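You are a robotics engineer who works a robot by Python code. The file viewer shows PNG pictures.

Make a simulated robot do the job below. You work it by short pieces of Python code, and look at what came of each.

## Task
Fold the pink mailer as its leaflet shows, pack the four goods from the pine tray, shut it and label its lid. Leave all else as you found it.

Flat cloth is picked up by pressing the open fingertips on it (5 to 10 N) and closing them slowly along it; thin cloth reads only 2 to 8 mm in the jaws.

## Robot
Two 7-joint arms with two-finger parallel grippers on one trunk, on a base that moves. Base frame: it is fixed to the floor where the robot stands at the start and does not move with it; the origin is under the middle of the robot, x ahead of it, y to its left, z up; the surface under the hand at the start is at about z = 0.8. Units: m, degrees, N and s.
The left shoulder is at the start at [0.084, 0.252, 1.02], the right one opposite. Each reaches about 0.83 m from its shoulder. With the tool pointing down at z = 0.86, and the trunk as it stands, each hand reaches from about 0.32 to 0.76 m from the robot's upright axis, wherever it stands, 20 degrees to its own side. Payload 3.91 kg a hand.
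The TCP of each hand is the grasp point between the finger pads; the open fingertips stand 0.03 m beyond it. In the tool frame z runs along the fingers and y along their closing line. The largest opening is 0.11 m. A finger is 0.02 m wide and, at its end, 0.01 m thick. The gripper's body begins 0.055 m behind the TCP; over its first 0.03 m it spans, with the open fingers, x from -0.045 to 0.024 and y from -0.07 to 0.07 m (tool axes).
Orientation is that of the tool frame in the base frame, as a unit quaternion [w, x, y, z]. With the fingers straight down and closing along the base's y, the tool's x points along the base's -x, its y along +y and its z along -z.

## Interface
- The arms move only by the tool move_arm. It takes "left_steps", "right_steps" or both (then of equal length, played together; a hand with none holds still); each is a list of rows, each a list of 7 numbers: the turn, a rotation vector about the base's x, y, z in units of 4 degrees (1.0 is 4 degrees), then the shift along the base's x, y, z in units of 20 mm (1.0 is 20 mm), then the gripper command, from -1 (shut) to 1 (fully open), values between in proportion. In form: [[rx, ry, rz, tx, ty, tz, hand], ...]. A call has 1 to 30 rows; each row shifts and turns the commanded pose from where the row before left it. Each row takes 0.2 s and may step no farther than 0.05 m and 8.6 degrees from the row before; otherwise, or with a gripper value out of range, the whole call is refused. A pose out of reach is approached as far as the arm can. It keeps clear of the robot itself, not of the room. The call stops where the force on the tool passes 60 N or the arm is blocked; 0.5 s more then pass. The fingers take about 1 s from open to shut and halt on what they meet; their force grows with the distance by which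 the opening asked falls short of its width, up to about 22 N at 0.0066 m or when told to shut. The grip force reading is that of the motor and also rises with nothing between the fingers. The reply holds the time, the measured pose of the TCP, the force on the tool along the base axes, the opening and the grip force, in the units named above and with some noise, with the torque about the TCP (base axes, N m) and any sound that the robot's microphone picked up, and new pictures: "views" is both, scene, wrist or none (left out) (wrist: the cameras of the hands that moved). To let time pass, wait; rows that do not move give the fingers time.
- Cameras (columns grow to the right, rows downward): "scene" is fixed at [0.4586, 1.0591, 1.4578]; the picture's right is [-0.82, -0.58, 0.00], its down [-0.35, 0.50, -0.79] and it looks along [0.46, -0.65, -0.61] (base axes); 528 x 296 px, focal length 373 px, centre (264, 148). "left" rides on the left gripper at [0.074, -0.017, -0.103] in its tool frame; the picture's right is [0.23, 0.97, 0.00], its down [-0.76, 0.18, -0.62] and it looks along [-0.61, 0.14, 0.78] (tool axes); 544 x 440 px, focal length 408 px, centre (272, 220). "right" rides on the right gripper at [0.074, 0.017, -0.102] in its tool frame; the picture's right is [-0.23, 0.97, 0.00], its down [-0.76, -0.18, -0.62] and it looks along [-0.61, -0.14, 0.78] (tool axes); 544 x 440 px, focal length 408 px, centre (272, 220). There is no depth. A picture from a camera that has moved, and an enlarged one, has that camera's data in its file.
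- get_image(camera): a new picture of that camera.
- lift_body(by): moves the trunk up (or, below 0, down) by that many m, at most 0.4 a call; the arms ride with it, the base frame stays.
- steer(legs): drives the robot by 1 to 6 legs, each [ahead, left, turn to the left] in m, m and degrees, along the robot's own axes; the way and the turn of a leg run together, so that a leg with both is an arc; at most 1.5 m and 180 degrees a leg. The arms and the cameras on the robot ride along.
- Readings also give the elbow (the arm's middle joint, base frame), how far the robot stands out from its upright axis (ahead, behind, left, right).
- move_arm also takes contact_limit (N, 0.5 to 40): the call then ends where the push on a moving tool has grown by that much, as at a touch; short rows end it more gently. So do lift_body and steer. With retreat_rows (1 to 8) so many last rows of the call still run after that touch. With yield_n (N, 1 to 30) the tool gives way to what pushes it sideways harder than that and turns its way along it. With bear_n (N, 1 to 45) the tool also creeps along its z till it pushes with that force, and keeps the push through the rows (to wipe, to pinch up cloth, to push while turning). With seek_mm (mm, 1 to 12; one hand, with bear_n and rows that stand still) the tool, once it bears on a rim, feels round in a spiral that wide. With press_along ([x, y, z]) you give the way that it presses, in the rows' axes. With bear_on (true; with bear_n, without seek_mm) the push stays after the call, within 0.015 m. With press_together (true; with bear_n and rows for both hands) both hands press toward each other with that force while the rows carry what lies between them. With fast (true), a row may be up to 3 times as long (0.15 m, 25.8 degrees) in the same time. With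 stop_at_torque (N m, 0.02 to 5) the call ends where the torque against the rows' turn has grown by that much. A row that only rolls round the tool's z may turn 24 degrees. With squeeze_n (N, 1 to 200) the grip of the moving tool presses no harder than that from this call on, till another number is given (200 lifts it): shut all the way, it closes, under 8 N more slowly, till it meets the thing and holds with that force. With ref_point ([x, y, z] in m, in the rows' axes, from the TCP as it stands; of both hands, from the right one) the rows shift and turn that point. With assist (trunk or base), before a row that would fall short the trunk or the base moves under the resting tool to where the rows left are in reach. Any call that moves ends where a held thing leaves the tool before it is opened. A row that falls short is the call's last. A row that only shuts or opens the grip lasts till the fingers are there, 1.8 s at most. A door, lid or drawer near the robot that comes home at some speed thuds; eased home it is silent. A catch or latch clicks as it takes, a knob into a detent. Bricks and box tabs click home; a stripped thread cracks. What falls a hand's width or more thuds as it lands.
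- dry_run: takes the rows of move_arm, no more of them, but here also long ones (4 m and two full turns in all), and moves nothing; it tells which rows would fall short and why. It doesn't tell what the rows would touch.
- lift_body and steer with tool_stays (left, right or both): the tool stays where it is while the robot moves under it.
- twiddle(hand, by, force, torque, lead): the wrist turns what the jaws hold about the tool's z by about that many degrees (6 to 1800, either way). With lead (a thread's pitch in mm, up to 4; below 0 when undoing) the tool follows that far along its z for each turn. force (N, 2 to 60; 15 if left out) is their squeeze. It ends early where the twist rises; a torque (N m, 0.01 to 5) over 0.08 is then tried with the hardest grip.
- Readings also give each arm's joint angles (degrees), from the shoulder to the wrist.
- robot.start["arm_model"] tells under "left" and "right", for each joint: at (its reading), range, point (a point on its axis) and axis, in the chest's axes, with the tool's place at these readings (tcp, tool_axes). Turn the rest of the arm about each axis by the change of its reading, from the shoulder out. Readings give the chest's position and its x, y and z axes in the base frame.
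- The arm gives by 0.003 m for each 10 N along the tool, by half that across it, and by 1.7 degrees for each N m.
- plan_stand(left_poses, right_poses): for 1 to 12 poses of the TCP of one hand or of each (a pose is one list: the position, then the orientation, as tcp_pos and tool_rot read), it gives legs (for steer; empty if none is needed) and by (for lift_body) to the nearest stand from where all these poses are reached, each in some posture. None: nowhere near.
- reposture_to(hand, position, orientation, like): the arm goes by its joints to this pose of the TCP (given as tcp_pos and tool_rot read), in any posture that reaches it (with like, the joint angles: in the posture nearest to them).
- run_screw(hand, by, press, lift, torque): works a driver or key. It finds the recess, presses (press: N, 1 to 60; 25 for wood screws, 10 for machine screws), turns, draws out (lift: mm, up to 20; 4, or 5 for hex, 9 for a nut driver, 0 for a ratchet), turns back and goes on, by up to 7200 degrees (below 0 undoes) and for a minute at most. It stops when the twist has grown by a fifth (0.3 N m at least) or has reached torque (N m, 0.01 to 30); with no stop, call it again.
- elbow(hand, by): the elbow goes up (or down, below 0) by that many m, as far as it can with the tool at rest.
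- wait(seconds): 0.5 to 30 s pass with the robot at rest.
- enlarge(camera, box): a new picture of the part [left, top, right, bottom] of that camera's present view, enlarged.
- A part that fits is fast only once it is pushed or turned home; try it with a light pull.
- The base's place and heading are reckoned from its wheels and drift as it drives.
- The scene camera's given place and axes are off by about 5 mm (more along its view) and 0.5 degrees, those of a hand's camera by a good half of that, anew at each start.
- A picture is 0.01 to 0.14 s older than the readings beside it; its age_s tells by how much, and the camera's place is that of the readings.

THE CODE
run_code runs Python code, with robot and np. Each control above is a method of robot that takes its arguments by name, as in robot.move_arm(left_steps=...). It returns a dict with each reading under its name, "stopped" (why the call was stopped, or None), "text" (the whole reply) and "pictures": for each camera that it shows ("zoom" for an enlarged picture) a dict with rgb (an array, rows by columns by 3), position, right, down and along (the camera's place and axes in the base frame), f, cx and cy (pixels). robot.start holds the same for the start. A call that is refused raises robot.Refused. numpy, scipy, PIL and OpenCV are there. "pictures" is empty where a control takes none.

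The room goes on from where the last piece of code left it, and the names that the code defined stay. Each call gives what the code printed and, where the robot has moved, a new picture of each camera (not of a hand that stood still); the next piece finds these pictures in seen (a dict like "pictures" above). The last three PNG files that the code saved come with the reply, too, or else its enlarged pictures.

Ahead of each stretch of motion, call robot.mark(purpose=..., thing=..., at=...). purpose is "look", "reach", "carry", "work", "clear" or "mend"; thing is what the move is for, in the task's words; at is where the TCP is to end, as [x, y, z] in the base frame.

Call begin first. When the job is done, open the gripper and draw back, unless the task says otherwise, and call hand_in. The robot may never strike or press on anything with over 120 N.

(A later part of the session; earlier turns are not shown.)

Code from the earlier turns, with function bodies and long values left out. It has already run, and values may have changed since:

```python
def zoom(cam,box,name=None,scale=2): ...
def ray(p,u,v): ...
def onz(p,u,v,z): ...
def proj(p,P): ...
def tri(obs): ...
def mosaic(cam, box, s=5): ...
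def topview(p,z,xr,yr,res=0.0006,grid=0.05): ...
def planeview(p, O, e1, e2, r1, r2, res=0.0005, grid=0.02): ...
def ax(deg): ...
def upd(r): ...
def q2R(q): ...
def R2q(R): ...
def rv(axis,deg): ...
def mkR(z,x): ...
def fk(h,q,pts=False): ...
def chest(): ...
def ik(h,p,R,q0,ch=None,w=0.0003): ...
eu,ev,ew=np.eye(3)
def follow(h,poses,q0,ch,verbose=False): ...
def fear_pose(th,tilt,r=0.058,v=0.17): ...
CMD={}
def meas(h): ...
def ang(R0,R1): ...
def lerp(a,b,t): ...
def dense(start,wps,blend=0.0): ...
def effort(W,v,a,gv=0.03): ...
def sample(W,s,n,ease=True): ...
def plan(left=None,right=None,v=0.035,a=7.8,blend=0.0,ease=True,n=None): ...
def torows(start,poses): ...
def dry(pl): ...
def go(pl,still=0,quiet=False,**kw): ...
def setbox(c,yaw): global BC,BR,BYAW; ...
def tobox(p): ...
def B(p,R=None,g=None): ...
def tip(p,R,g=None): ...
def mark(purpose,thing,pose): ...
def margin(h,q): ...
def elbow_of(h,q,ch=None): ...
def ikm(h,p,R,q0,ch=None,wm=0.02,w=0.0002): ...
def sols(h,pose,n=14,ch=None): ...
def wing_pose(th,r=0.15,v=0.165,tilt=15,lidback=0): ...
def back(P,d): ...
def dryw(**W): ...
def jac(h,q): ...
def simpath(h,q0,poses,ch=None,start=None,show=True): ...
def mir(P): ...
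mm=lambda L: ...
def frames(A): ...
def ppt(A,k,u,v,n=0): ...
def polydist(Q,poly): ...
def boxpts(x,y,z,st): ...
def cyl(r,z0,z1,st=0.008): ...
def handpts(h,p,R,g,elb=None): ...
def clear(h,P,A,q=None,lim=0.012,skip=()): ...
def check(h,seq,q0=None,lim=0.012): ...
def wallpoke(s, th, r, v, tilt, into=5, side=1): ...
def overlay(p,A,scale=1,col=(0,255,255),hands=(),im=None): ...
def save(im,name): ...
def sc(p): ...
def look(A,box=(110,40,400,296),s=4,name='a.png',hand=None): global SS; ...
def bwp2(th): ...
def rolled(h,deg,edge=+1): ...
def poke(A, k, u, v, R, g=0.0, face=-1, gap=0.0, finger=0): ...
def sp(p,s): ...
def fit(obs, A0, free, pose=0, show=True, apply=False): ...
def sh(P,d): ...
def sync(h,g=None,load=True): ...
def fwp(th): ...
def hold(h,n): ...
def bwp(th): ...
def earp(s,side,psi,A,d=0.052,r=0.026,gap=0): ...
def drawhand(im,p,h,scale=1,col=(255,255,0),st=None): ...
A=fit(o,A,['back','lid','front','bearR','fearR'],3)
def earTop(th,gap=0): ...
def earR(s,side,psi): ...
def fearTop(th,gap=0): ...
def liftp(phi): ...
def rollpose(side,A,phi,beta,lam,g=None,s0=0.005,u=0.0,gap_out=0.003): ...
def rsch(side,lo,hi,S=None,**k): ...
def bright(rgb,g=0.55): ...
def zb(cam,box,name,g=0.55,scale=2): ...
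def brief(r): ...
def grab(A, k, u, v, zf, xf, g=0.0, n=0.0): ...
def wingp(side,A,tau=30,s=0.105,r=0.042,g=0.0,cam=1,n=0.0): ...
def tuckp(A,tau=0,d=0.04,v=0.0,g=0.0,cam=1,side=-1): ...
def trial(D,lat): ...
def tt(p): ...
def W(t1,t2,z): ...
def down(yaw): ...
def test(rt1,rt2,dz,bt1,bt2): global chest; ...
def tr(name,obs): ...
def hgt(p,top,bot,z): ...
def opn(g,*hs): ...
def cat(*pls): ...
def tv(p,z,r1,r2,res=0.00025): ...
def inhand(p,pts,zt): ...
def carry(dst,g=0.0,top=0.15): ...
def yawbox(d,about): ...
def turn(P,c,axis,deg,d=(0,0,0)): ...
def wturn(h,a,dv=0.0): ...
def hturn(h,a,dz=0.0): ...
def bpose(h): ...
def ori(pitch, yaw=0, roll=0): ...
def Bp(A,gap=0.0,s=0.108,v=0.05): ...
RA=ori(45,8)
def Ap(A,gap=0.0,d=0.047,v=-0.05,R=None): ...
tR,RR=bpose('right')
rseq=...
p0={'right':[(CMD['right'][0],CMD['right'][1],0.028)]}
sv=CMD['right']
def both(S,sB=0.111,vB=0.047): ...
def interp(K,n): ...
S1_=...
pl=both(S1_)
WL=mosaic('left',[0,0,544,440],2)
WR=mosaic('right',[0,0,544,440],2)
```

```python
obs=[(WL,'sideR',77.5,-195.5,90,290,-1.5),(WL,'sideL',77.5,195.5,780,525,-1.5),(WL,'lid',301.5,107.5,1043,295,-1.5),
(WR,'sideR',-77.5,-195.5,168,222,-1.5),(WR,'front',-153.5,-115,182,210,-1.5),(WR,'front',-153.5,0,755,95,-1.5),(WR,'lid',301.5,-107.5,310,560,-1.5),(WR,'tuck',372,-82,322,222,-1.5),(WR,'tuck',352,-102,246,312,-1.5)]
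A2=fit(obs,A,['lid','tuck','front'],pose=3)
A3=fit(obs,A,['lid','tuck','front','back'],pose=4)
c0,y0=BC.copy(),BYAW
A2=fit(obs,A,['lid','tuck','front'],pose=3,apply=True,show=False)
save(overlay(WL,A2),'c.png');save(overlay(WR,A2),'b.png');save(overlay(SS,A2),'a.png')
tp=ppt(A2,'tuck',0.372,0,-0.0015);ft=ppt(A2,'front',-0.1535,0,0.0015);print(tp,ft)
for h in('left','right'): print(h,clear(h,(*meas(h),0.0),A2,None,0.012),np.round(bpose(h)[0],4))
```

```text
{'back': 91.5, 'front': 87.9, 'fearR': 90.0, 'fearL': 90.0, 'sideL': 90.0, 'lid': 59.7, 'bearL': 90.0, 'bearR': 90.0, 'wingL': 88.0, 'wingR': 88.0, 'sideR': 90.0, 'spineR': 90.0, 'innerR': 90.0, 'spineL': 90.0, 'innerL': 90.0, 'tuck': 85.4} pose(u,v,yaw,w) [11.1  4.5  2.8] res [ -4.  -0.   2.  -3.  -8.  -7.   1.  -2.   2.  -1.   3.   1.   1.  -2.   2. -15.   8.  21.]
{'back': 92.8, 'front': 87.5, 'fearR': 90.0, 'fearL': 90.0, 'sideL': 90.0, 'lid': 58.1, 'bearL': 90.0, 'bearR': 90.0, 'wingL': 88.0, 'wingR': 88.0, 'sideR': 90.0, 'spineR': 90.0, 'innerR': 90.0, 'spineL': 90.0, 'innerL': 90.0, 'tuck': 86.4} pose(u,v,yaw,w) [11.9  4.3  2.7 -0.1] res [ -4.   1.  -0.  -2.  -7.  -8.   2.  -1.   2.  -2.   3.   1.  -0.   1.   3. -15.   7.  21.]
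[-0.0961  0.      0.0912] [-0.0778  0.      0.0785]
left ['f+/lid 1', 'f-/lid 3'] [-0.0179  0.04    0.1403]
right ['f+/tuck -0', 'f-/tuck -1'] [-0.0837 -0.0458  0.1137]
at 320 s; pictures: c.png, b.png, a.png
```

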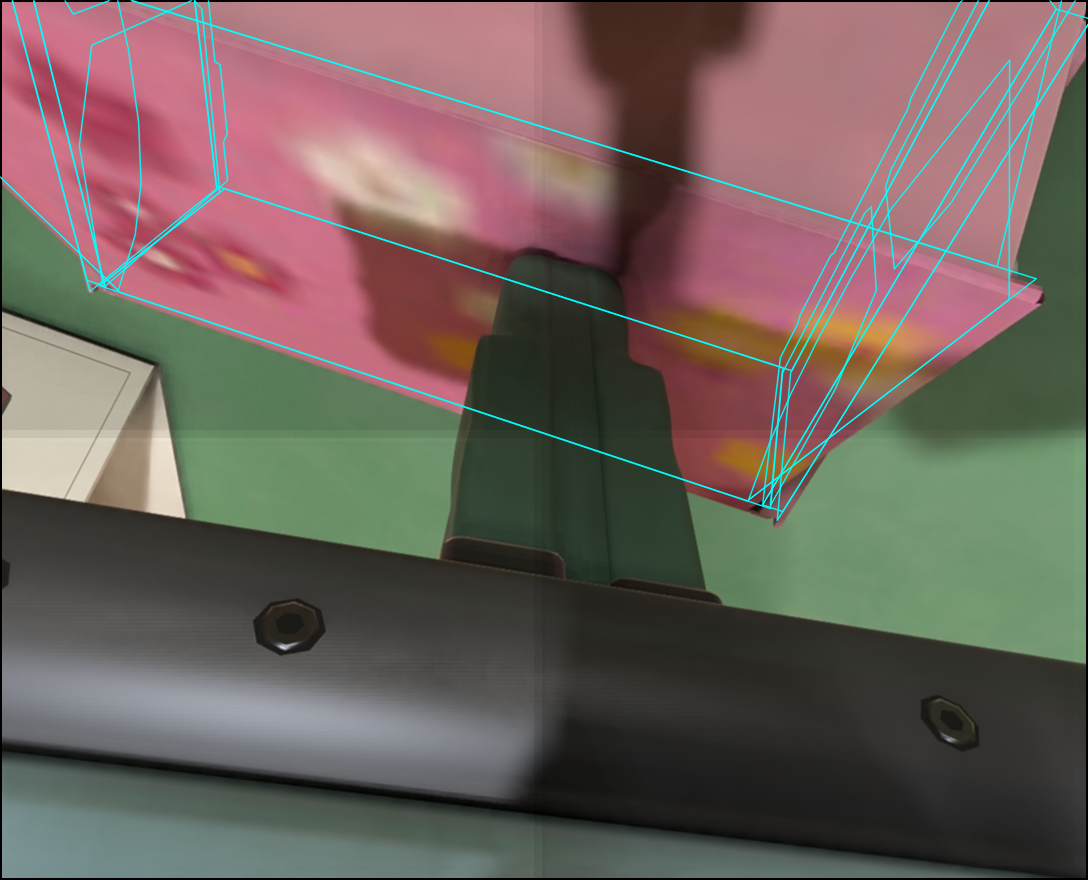

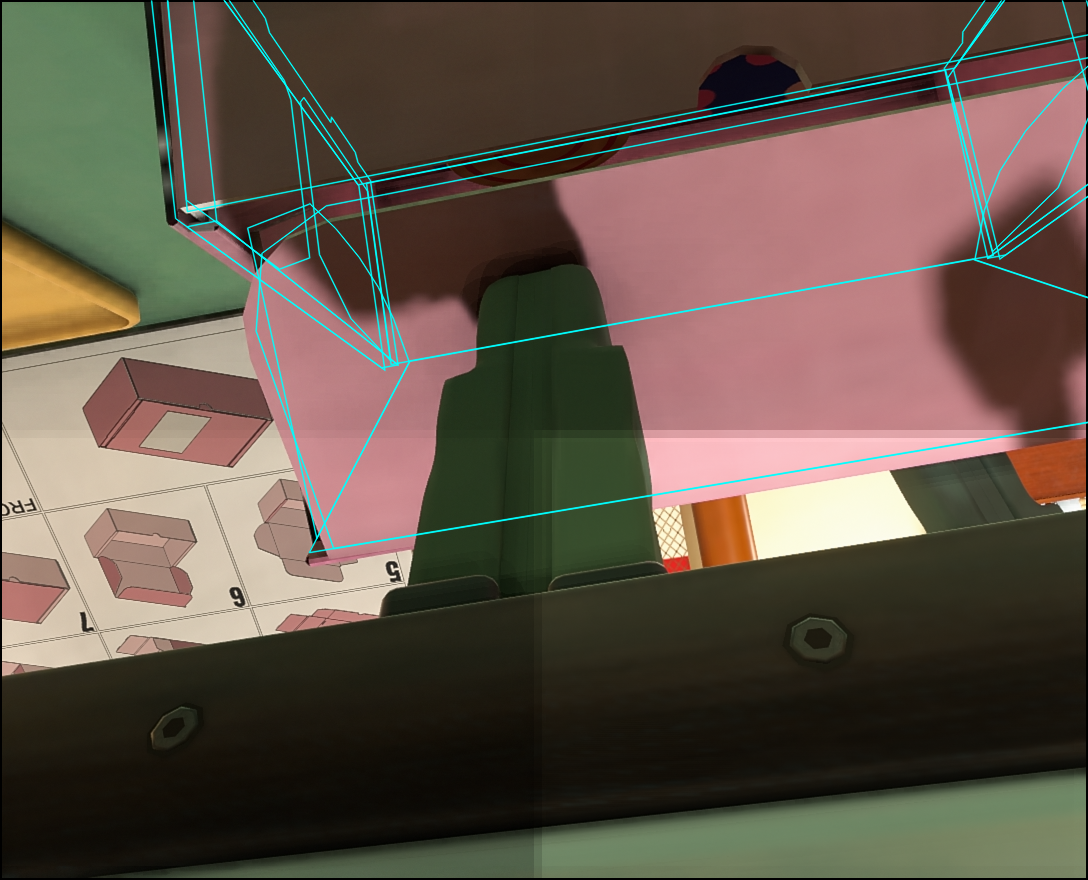

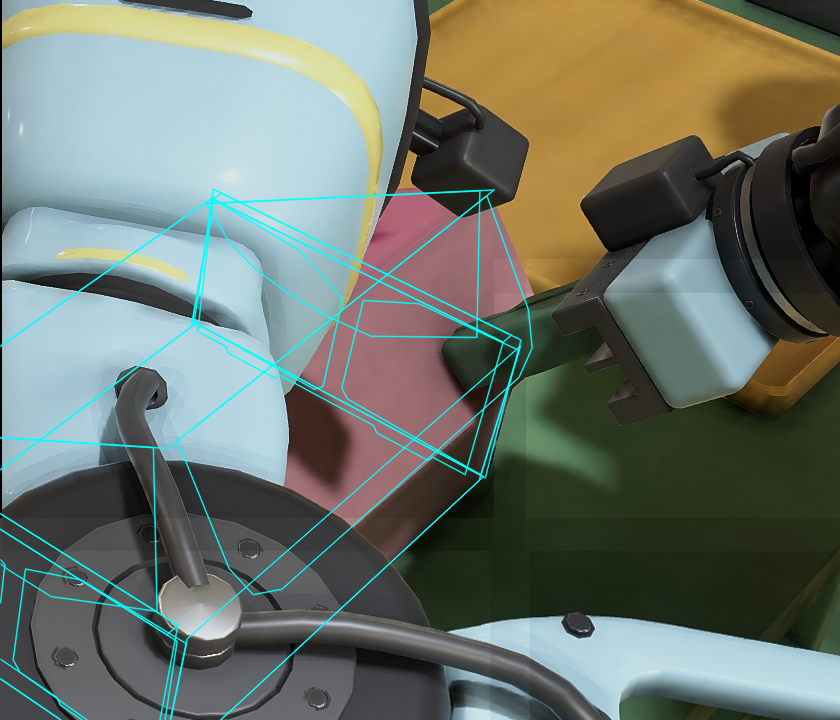

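```python
A.update(lid=58.5,tuck=84.5,front=87.7,back=92)
RS_=ori(85,0,-8)
tL,RL=bpose('left')
Bs=tip((0.0905,-0.028,0.056),RS_,0.062)
lseq=[tip(tL+[0.010,-0.002,0.012],RL,0.005),tip((0.085,-0.02,0.112),RS_,0.055),tip((0.097,-0.027,0.075),RS_,0.062),Bs]
pl=plan(left=lseq,v=0.022,blend=0.015)
print(len(pl['left']))
check('left',[(p,A) for p in pl['left']],lim=0.012)
dry(pl)
```

```text
11
[-0.017  0.046  0.176] [123, 39, -84, 100, 94, -81, 60]  f+/lid 9, f-/lid 11
[-0.002  0.039  0.177] [123, 37, -84, 96, 94, -82, 59]  
[0.014 0.029 0.17 ] [123, 33, -85, 91, 93, -82, 58]  
[0.029 0.019 0.164] [122, 30, -85, 85, 93, -83, 56]  
[0.045 0.009 0.157] [122, 26, -86, 80, 92, -83, 55]  
[ 0.06  -0.001  0.151] [122, 22, -87, 73, 92, -83, 52]  
[ 0.076 -0.011  0.144] [122, 18, -87, 66, 92, -84, 50]  
[ 0.086 -0.018  0.129] [120, 15, -88, 61, 91, -83, 48]  
[ 0.092 -0.022  0.11 ] [119, 13, -89, 59, 91, -81, 47]  f+/back 9, f+/lid 9, f-/back 11, f-/lid 11
[ 0.091 -0.023  0.094] [118, 13, -89, 59, 90, -80, 47]  f+/back 4, f+/lid 4, f-/back 7, f-/lid 7
[ 0.088 -0.024  0.086] [117, 14, -89, 60, 89, -79, 47]  f+/back 1, f+/lid 1, f-/back 3, f-/lid 3
dry 11 rows (every 1): every row is in reach
at 320 s; pictures: scene
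```

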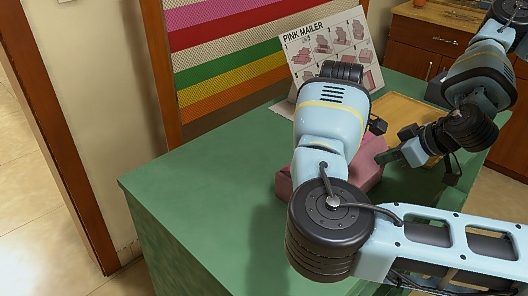

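```python
mark('mend','back wall of the mailer, to keep it from sliding',Bs)
r=go(pl,still=2)
WL=mosaic('left',[0,0,544,440],2);save(overlay(WL,A),'c.png')
WR=mosaic('right',[0,0,544,440],2);save(overlay(WR,A),'b.png')
look(A,box=(260,80,440,240),s=6)
```

```text
t=322.7 stopped=None
 l p=[ 0.0906 -0.0207  0.0851] F=[2.7 0.7 2.4] T=[ 0.13 -0.01 -0.1 ] open=0.0618 grip=0.1 q=[117, 14, -89, 60, 88, -80, 47]
 r p=[-0.1048 -0.0475  0.1351] F=[-2.  -0.4  1.8] T=[-0.02 -0.05  0.01] open=0.0000 grip=17.4 q=[135, 4, -107, 117, 53, -84, 114]
  err left [ 3.2  2.6 -0.5] 0.4
at 323 s; pictures: scene, left, c.png, b.png, a.png
```

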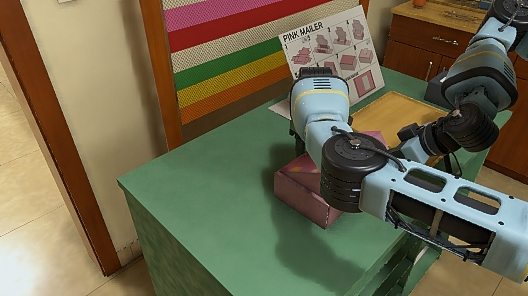

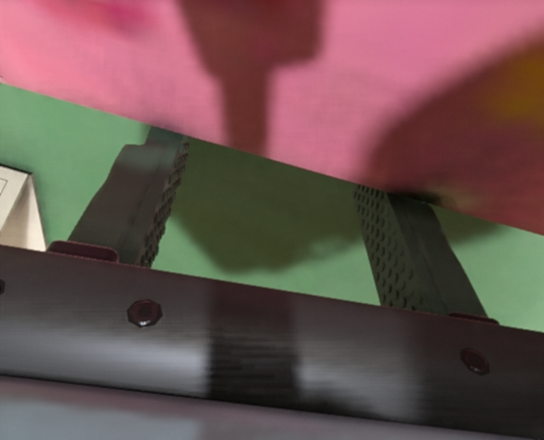

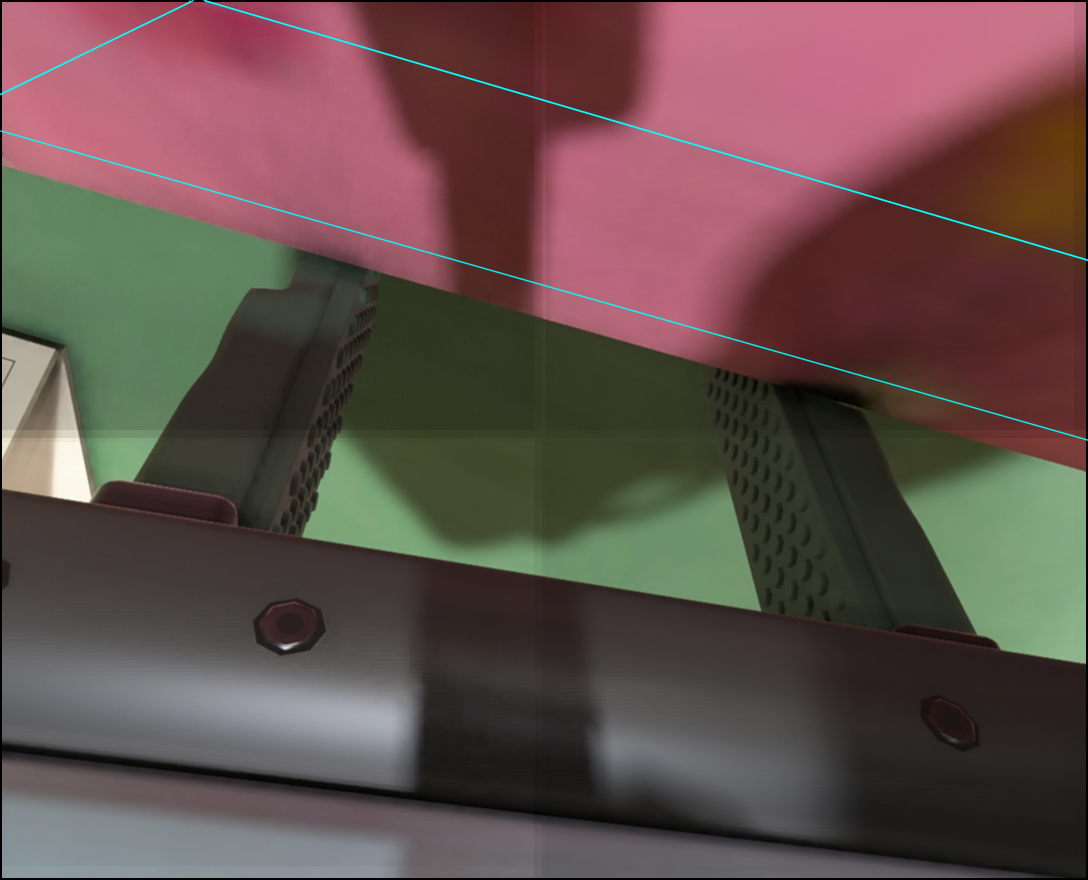

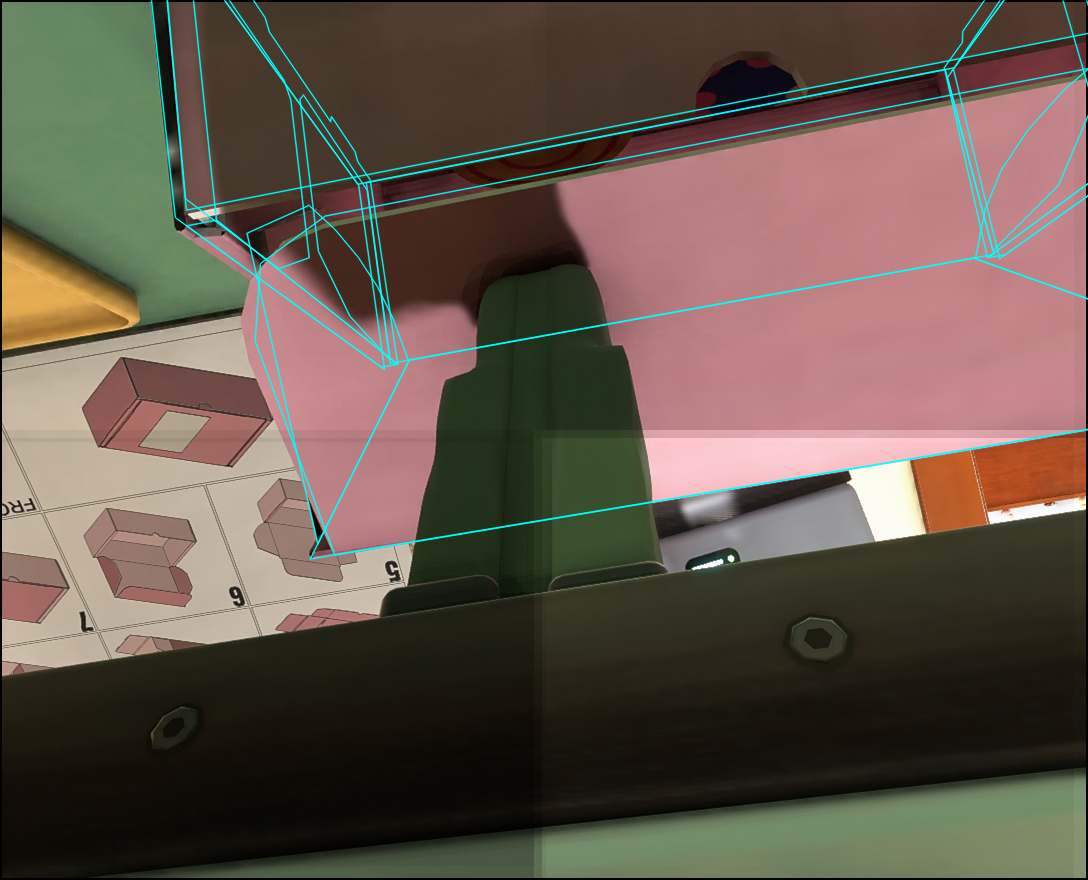

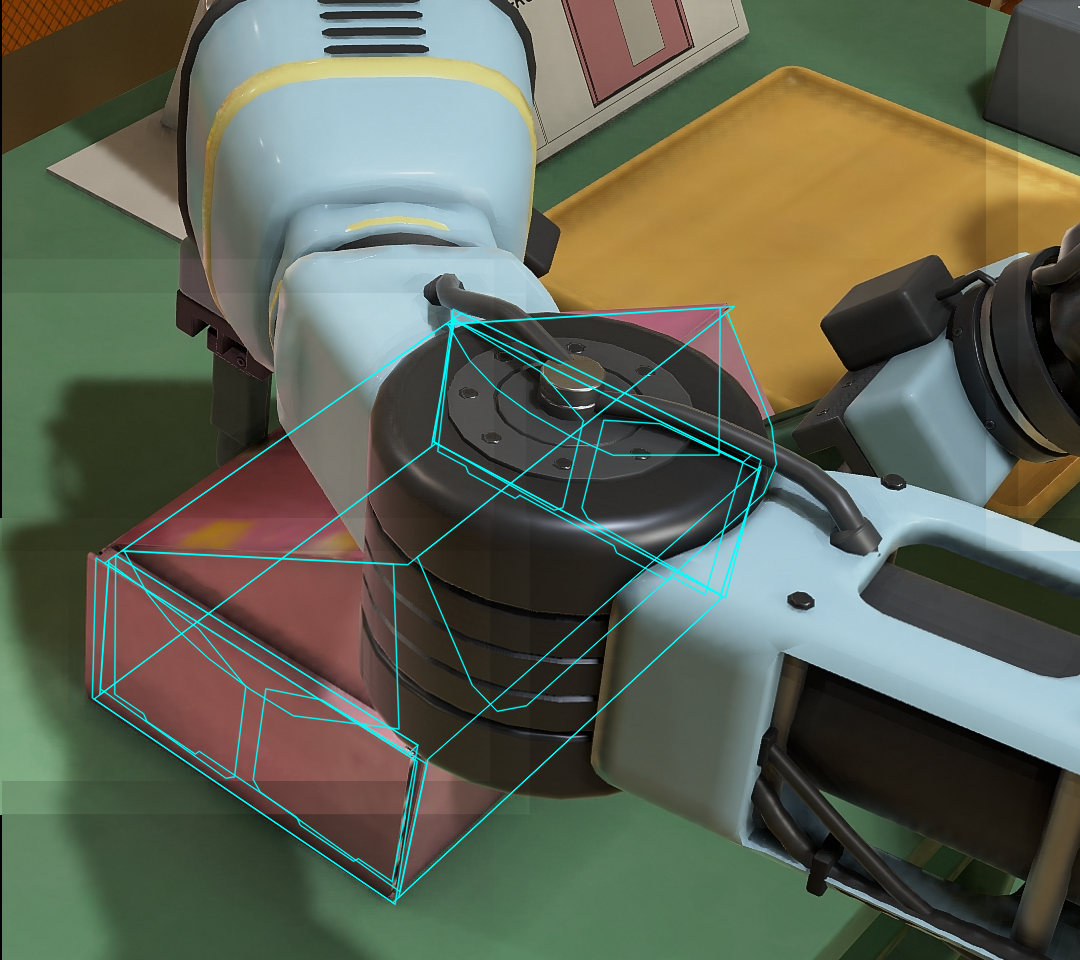

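```python
setbox(BC+BR@np.array([0.002,0,0]),BYAW);A.update(lid=58.6,tuck=83.5)
tR,RR=bpose('right');Cc=tR-0.0075*RR[:,0]-0.0025*RR[:,2]
Rk,t=frames(A)['tuck'];Cl=Rk.T@(Cc-t);print('corner in tuck frame',Cl-[0.3015,0,0])
Cl[2]=-0.005
P_A=CMD['right'];C0=Cc.copy()
def Aq(l,tk,dd=0.0,gap=0.0):
    Rk,t=frames(dict(A,lid=l,tuck=tk))['tuck'];return sh(P_A,Rk@(Cl+[dd,0,-gap])+t-C0)
S2=interp([(58.6,84),(57.8,92),(57.5,100),(58.5,106)],7)
pl={'right':[Aq(*s) for s in S2]}
print([np.round(tobox(p[0]),4).tolist() for p in pl['right']])
mark('work','tuck flap of the lid',pl['right'][-1])
r=go(pl,still=2)
A.update(lid=58.5,tuck=106)
WR=mosaic('right',[0,0,544,440],2);save(overlay(WR,A),'b.png');save(WR['rgb'],'c.png')
look(A,box=(260,80,440,240),s=6)
```

```text
corner in tuck frame [ 0.0394 -0.0454 -0.0038]
[[-0.1068, -0.0463, 0.1365], [-0.1047, -0.0463, 0.1359], [-0.1026, -0.0463, 0.1351], [-0.1005, -0.0463, 0.1342], [-0.0986, -0.0463, 0.133], [-0.0973, -0.0463, 0.1311], [-0.0959, -0.0463, 0.1294]]
t=324.6 stopped=None
 l p=[ 0.0884 -0.0209  0.0849] F=[3.  2.  2.6] T=[ 0.12 -0.01 -0.11] open=0.0622 grip=0.7 q=[117, 14, -89, 60, 88, -80, 47]
 r p=[-0.096  -0.0483  0.1296] F=[-3.4 -0.8  3.1] T=[-0.02 -0.05 -0.01] open=0.0000 grip=16.9 q=[134, 4, -108, 116, 52, -83, 113]
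  err right [-0.4 -1.9  0.2] 0.5
at 325 s; pictures: scene, right, b.png, c.png, a.png
```

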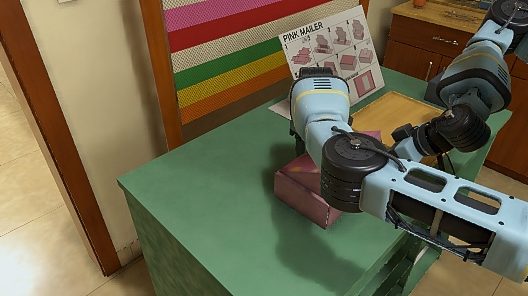

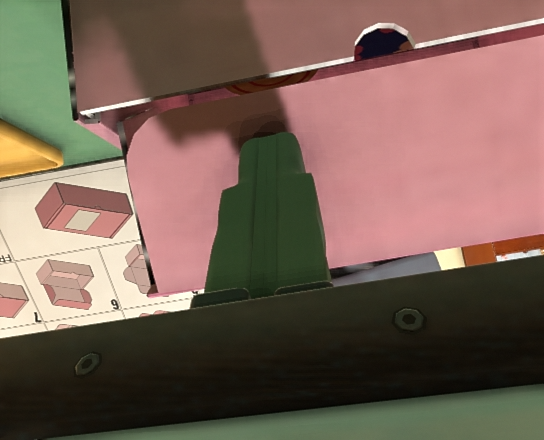

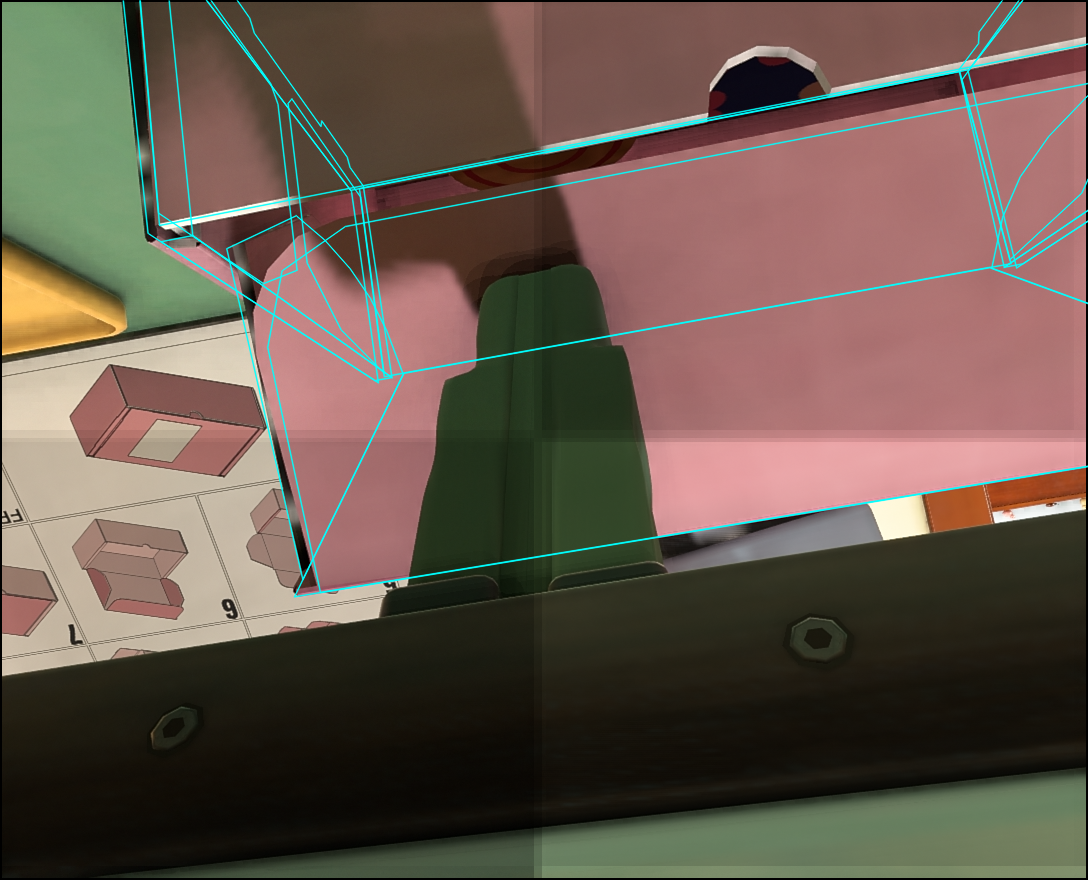

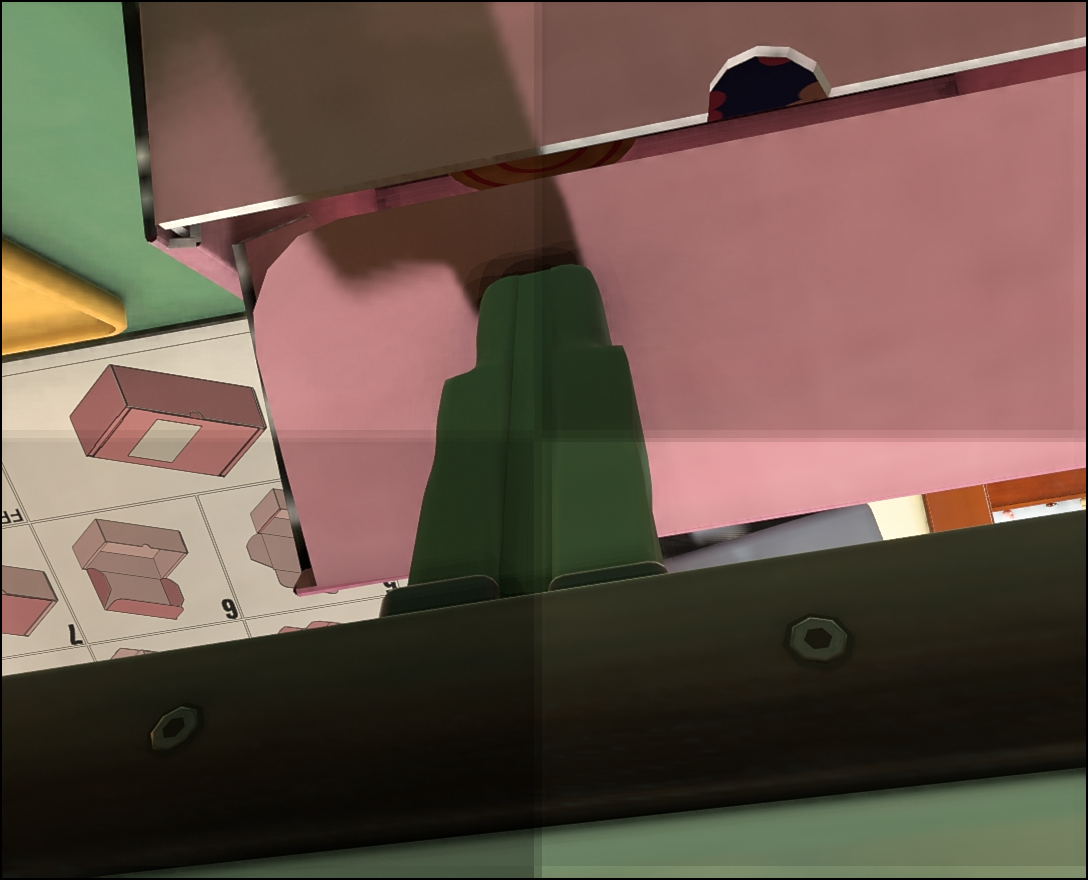

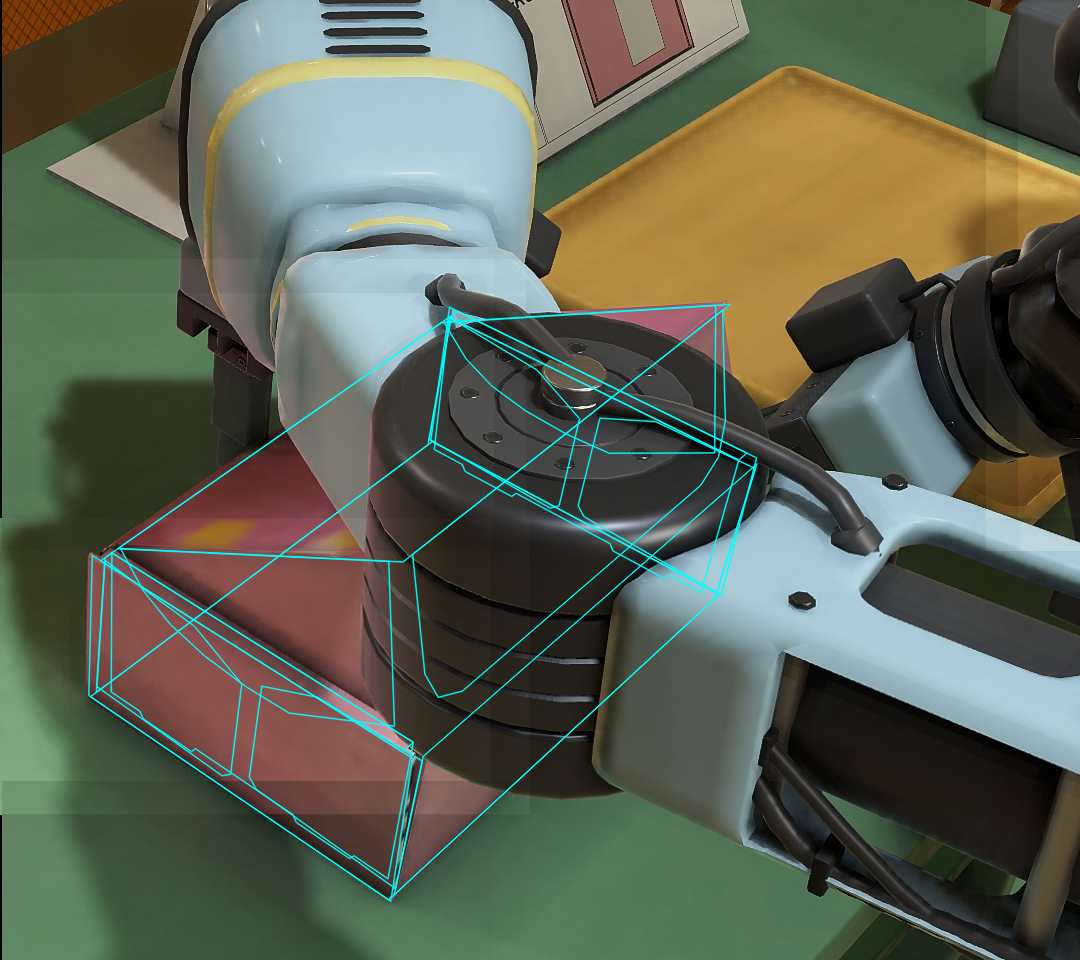

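```python
obs=[(WR,'front',-153.5,-115,160,225,-1.5),(WR,'front',-153.5,0,770,102,-1.5),(WR,'lid',301.5,-107.5,297,594,-1.5),(WR,'tuck',372,-82,330,222,-1.5),(WR,'tuck',372,49,1088,73,-1.5)]
A2=fit(obs,A,['lid','tuck','front'],pose=0)
print(ppt(A2,'tuck',0.372,0,-0.0015),ppt(A2,'front',-0.1535,0,0.0015))
S3=interp([(58.5,106),(60,108.5),(63,108.5),(66,106)],6)
pl={'right':[Aq(*s) for s in S3]}
for p,s in zip(pl['right'],S3): print(np.round(s,1),np.round(tobox(p[0]),4),clear('right',p,dict(A,lid=s[0],tuck=s[1]),None,0.008,skip=('tuck',)),np.round(ppt(dict(A,lid=s[0],tuck=s[1]),'tuck',0.372,0,-0.0015),4))
```

```text
{'back': 92.0, 'front': 88.6, 'fearR': 90.0, 'fearL': 90.0, 'sideL': 90.0, 'lid': 58.7, 'bearL': 90.0, 'bearR': 90.0, 'wingL': 88.0, 'wingR': 88.0, 'sideR': 90.0, 'spineR': 90.0, 'innerR': 90.0, 'spineL': 90.0, 'innerL': 90.0, 'tuck': 95.5} pose(u,v,yaw,w) [] res [-1. -0.  4.  3. -1.  7. -7. -2. -3. -1.]
[-0.0859  0.      0.0865] [-0.0769  0.      0.0785]
[ 59.2 107.2] [-0.0956 -0.0463  0.1272] [] [-0.0723  0.      0.0803]
[ 60.  108.5] [-0.0952 -0.0463  0.1251] [] [-0.0708  0.      0.0781]
[ 61.5 108.5] [-0.096  -0.0463  0.1213] [] [-0.0708  0.      0.0743]
[ 63.  108.5] [-0.0966 -0.0463  0.1175] [] [-0.0707  0.      0.0705]
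[ 64.5 107.2] [-0.0981 -0.0463  0.1139] ['f+/front 7', 'f-/front 7'] [-0.072   0.      0.0669]
[ 66. 106.] [-0.0994 -0.0463  0.1103] ['f+/front 5', 'f-/front 5'] [-0.0732  0.      0.0633]
at 325 s; pictures: none, as the robot has not moved
```

```python
S3=interp([(58.5,106),(59.5,110),(62.5,110),(66,107)],6)
pl={'right':[Aq(*s) for s in S3]}
r=go(pl,still=2)
A.update(lid=66,tuck=105)
WR=mosaic('right',[0,0,544,440],2);save(overlay(WR,A),'b.png');save(WR['rgb'],'c.png')
look(A,box=(260,80,440,240),s=6)
```

```text
t=326.3 stopped=None
 l p=[ 0.0884 -0.0209  0.0849] F=[2.6 1.3 3.3] T=[ 0.14 -0.01 -0.12] open=0.0617 grip=0.2 q=[117, 14, -89, 60, 88, -80, 47]
 r p=[-0.0988 -0.0478  0.1108] F=[-1.7  0.1  2.1] T=[-0.03 -0.01 -0.01] open=0.0000 grip=17.4 q=[132, 4, -110, 115, 50, -83, 115]
  err right [-0.3 -1.5  0.6] 0.5
at 326 s; pictures: scene, right, b.png, c.png, a.png
```

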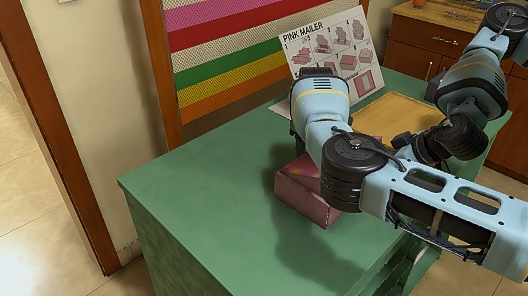

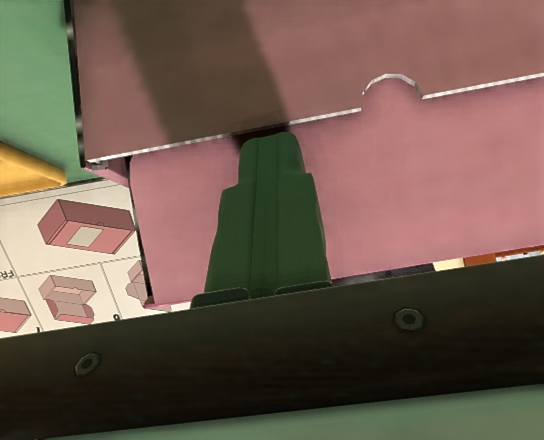

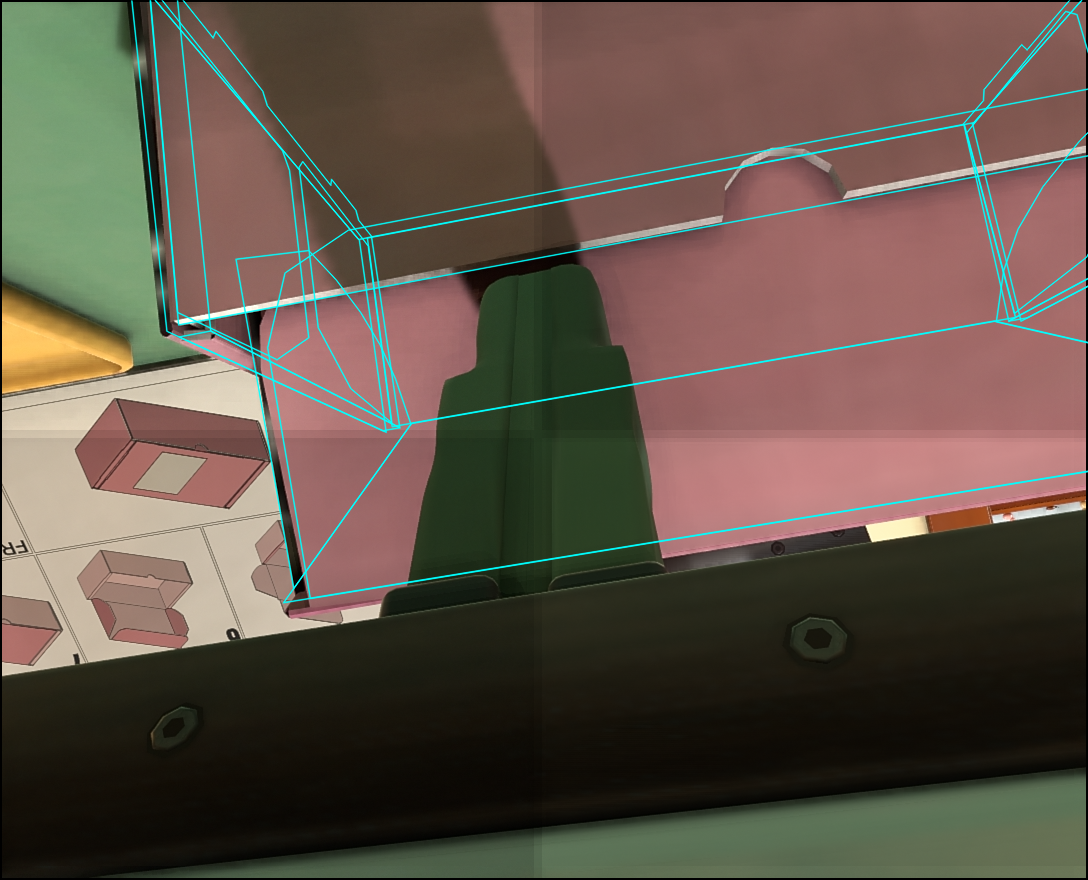

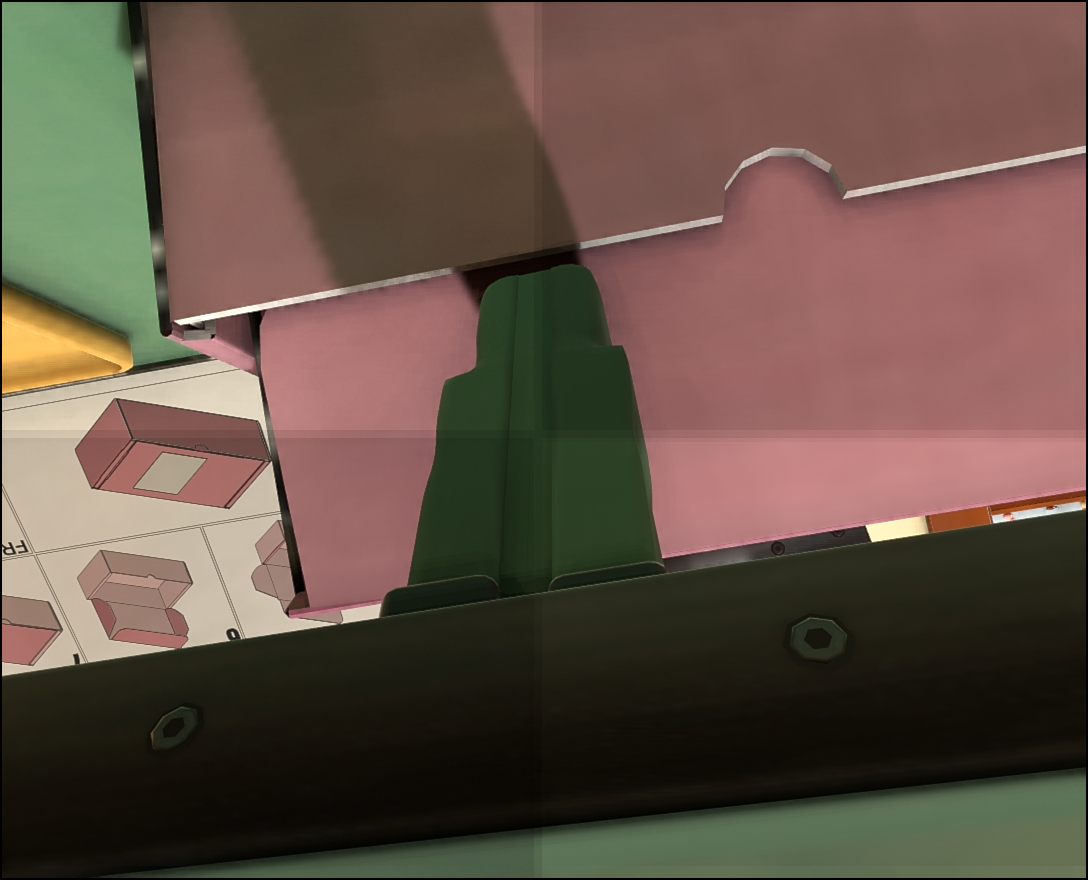

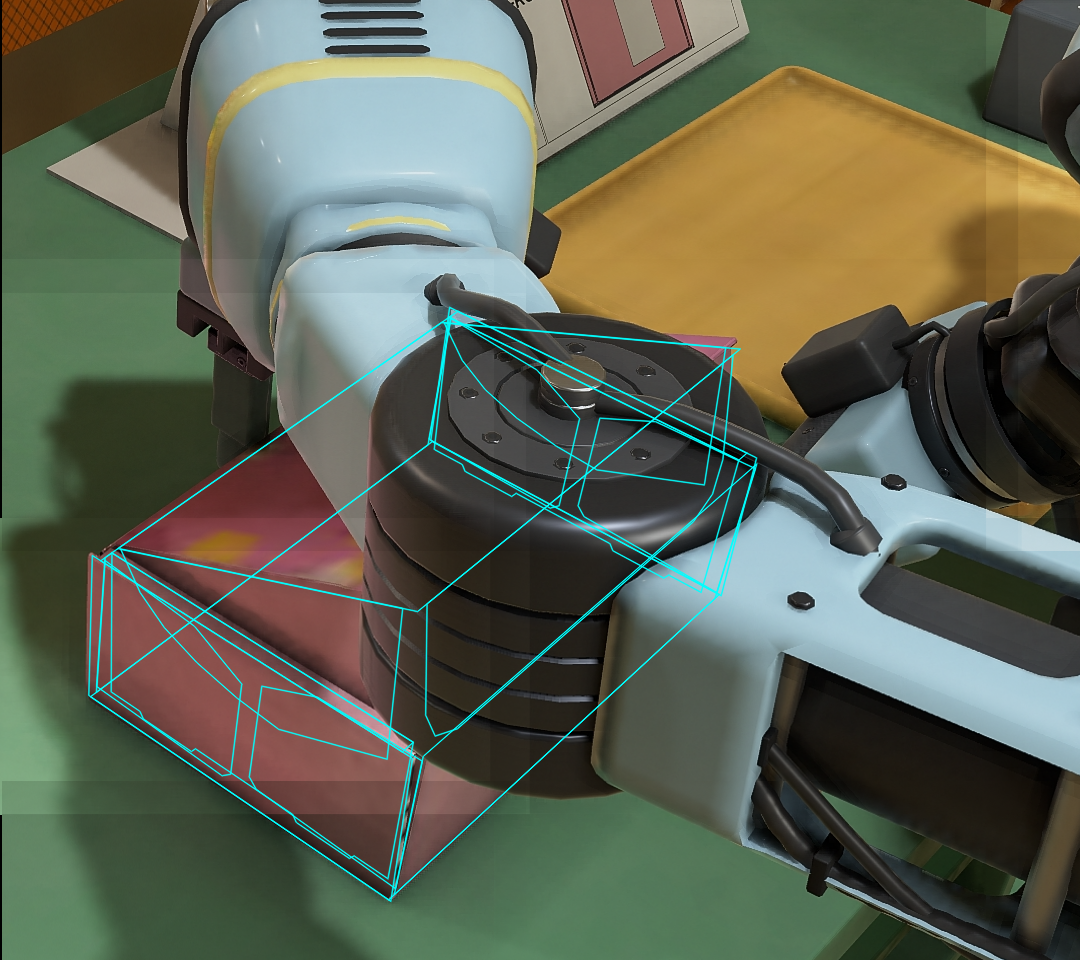

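```python
A.update(lid=64.5,tuck=104,front=88)
sync('left')
tL,RL=bpose('left')
RB=ori(84,0,-8)
Bt=Bp(A,0.002,s=0.122,v=0.04)
lseq=[tip(tL+[0.006,0,0.022],RL,0.06),tip((0.075,-0.012,0.108),RB,0.04),tip((-0.015,0.035,0.146),RB,0.0),Bt]
pl=plan(left=lseq,v=0.024,blend=0.015)
check('left',[(p,A) for p in pl['left']],lim=0.012)
dry(pl)
mark('reach','top of the lid',Bt)
r=go(pl,still=1)
WL=mosaic('left',[0,0,544,440],2);save(overlay(WL,A),'c.png')
WR=mosaic('right',[0,0,544,440],2);save(overlay(WR,A),'b.png')
```

```text
[ 0.091 -0.021  0.094] [117, 13, -89, 58, 89, -80, 46]  f+/back 4, f+/lid 4, f-/back 7, f-/lid 7
[ 0.09  -0.018  0.111] [119, 14, -88, 59, 90, -82, 47]  f+/back 7, f+/lid 7, f-/back 10, f-/lid 10
[ 0.078 -0.012  0.128] [120, 17, -87, 65, 90, -83, 49]  
[ 0.063 -0.003  0.141] [121, 20, -87, 71, 90, -84, 53]  
[0.045 0.006 0.149] [122, 24, -87, 78, 91, -84, 56]  
[0.027 0.016 0.156] [123, 27, -86, 84, 91, -85, 58]  
[0.009 0.025 0.164] [123, 31, -86, 89, 92, -86, 61]  
[-0.009  0.034  0.172] [124, 34, -85, 95, 92, -87, 63]  
[-0.025  0.04   0.168] [124, 36, -86, 99, 92, -86, 65]  f+/lid 10, f-/lid 11
[-0.032  0.041  0.161] [123, 37, -86, 101, 92, -86, 66]  f+/lid 1, f-/lid 2
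dry 10 rows (every 1): every row is in reach
t=328.7 stopped=None
 l p=[-0.0339  0.0409  0.1613] F=[ 0.1 -0.1  0. ] T=[-0.02 -0.    0.04] open=0.0001 grip=17.2 q=[123, 37, -86, 101, 92, -85, 67]
 r p=[-0.0965 -0.0478  0.1099] F=[-0.1 -0.3 -0.5] T=[0.01 0.01 0.02] open=0.0000 grip=17.5 q=[132, 4, -110, 115, 50, -83, 114]
  err left [-1.7  0.4  0.3] 0.5
at 329 s; pictures: scene, left, c.png, b.png
```

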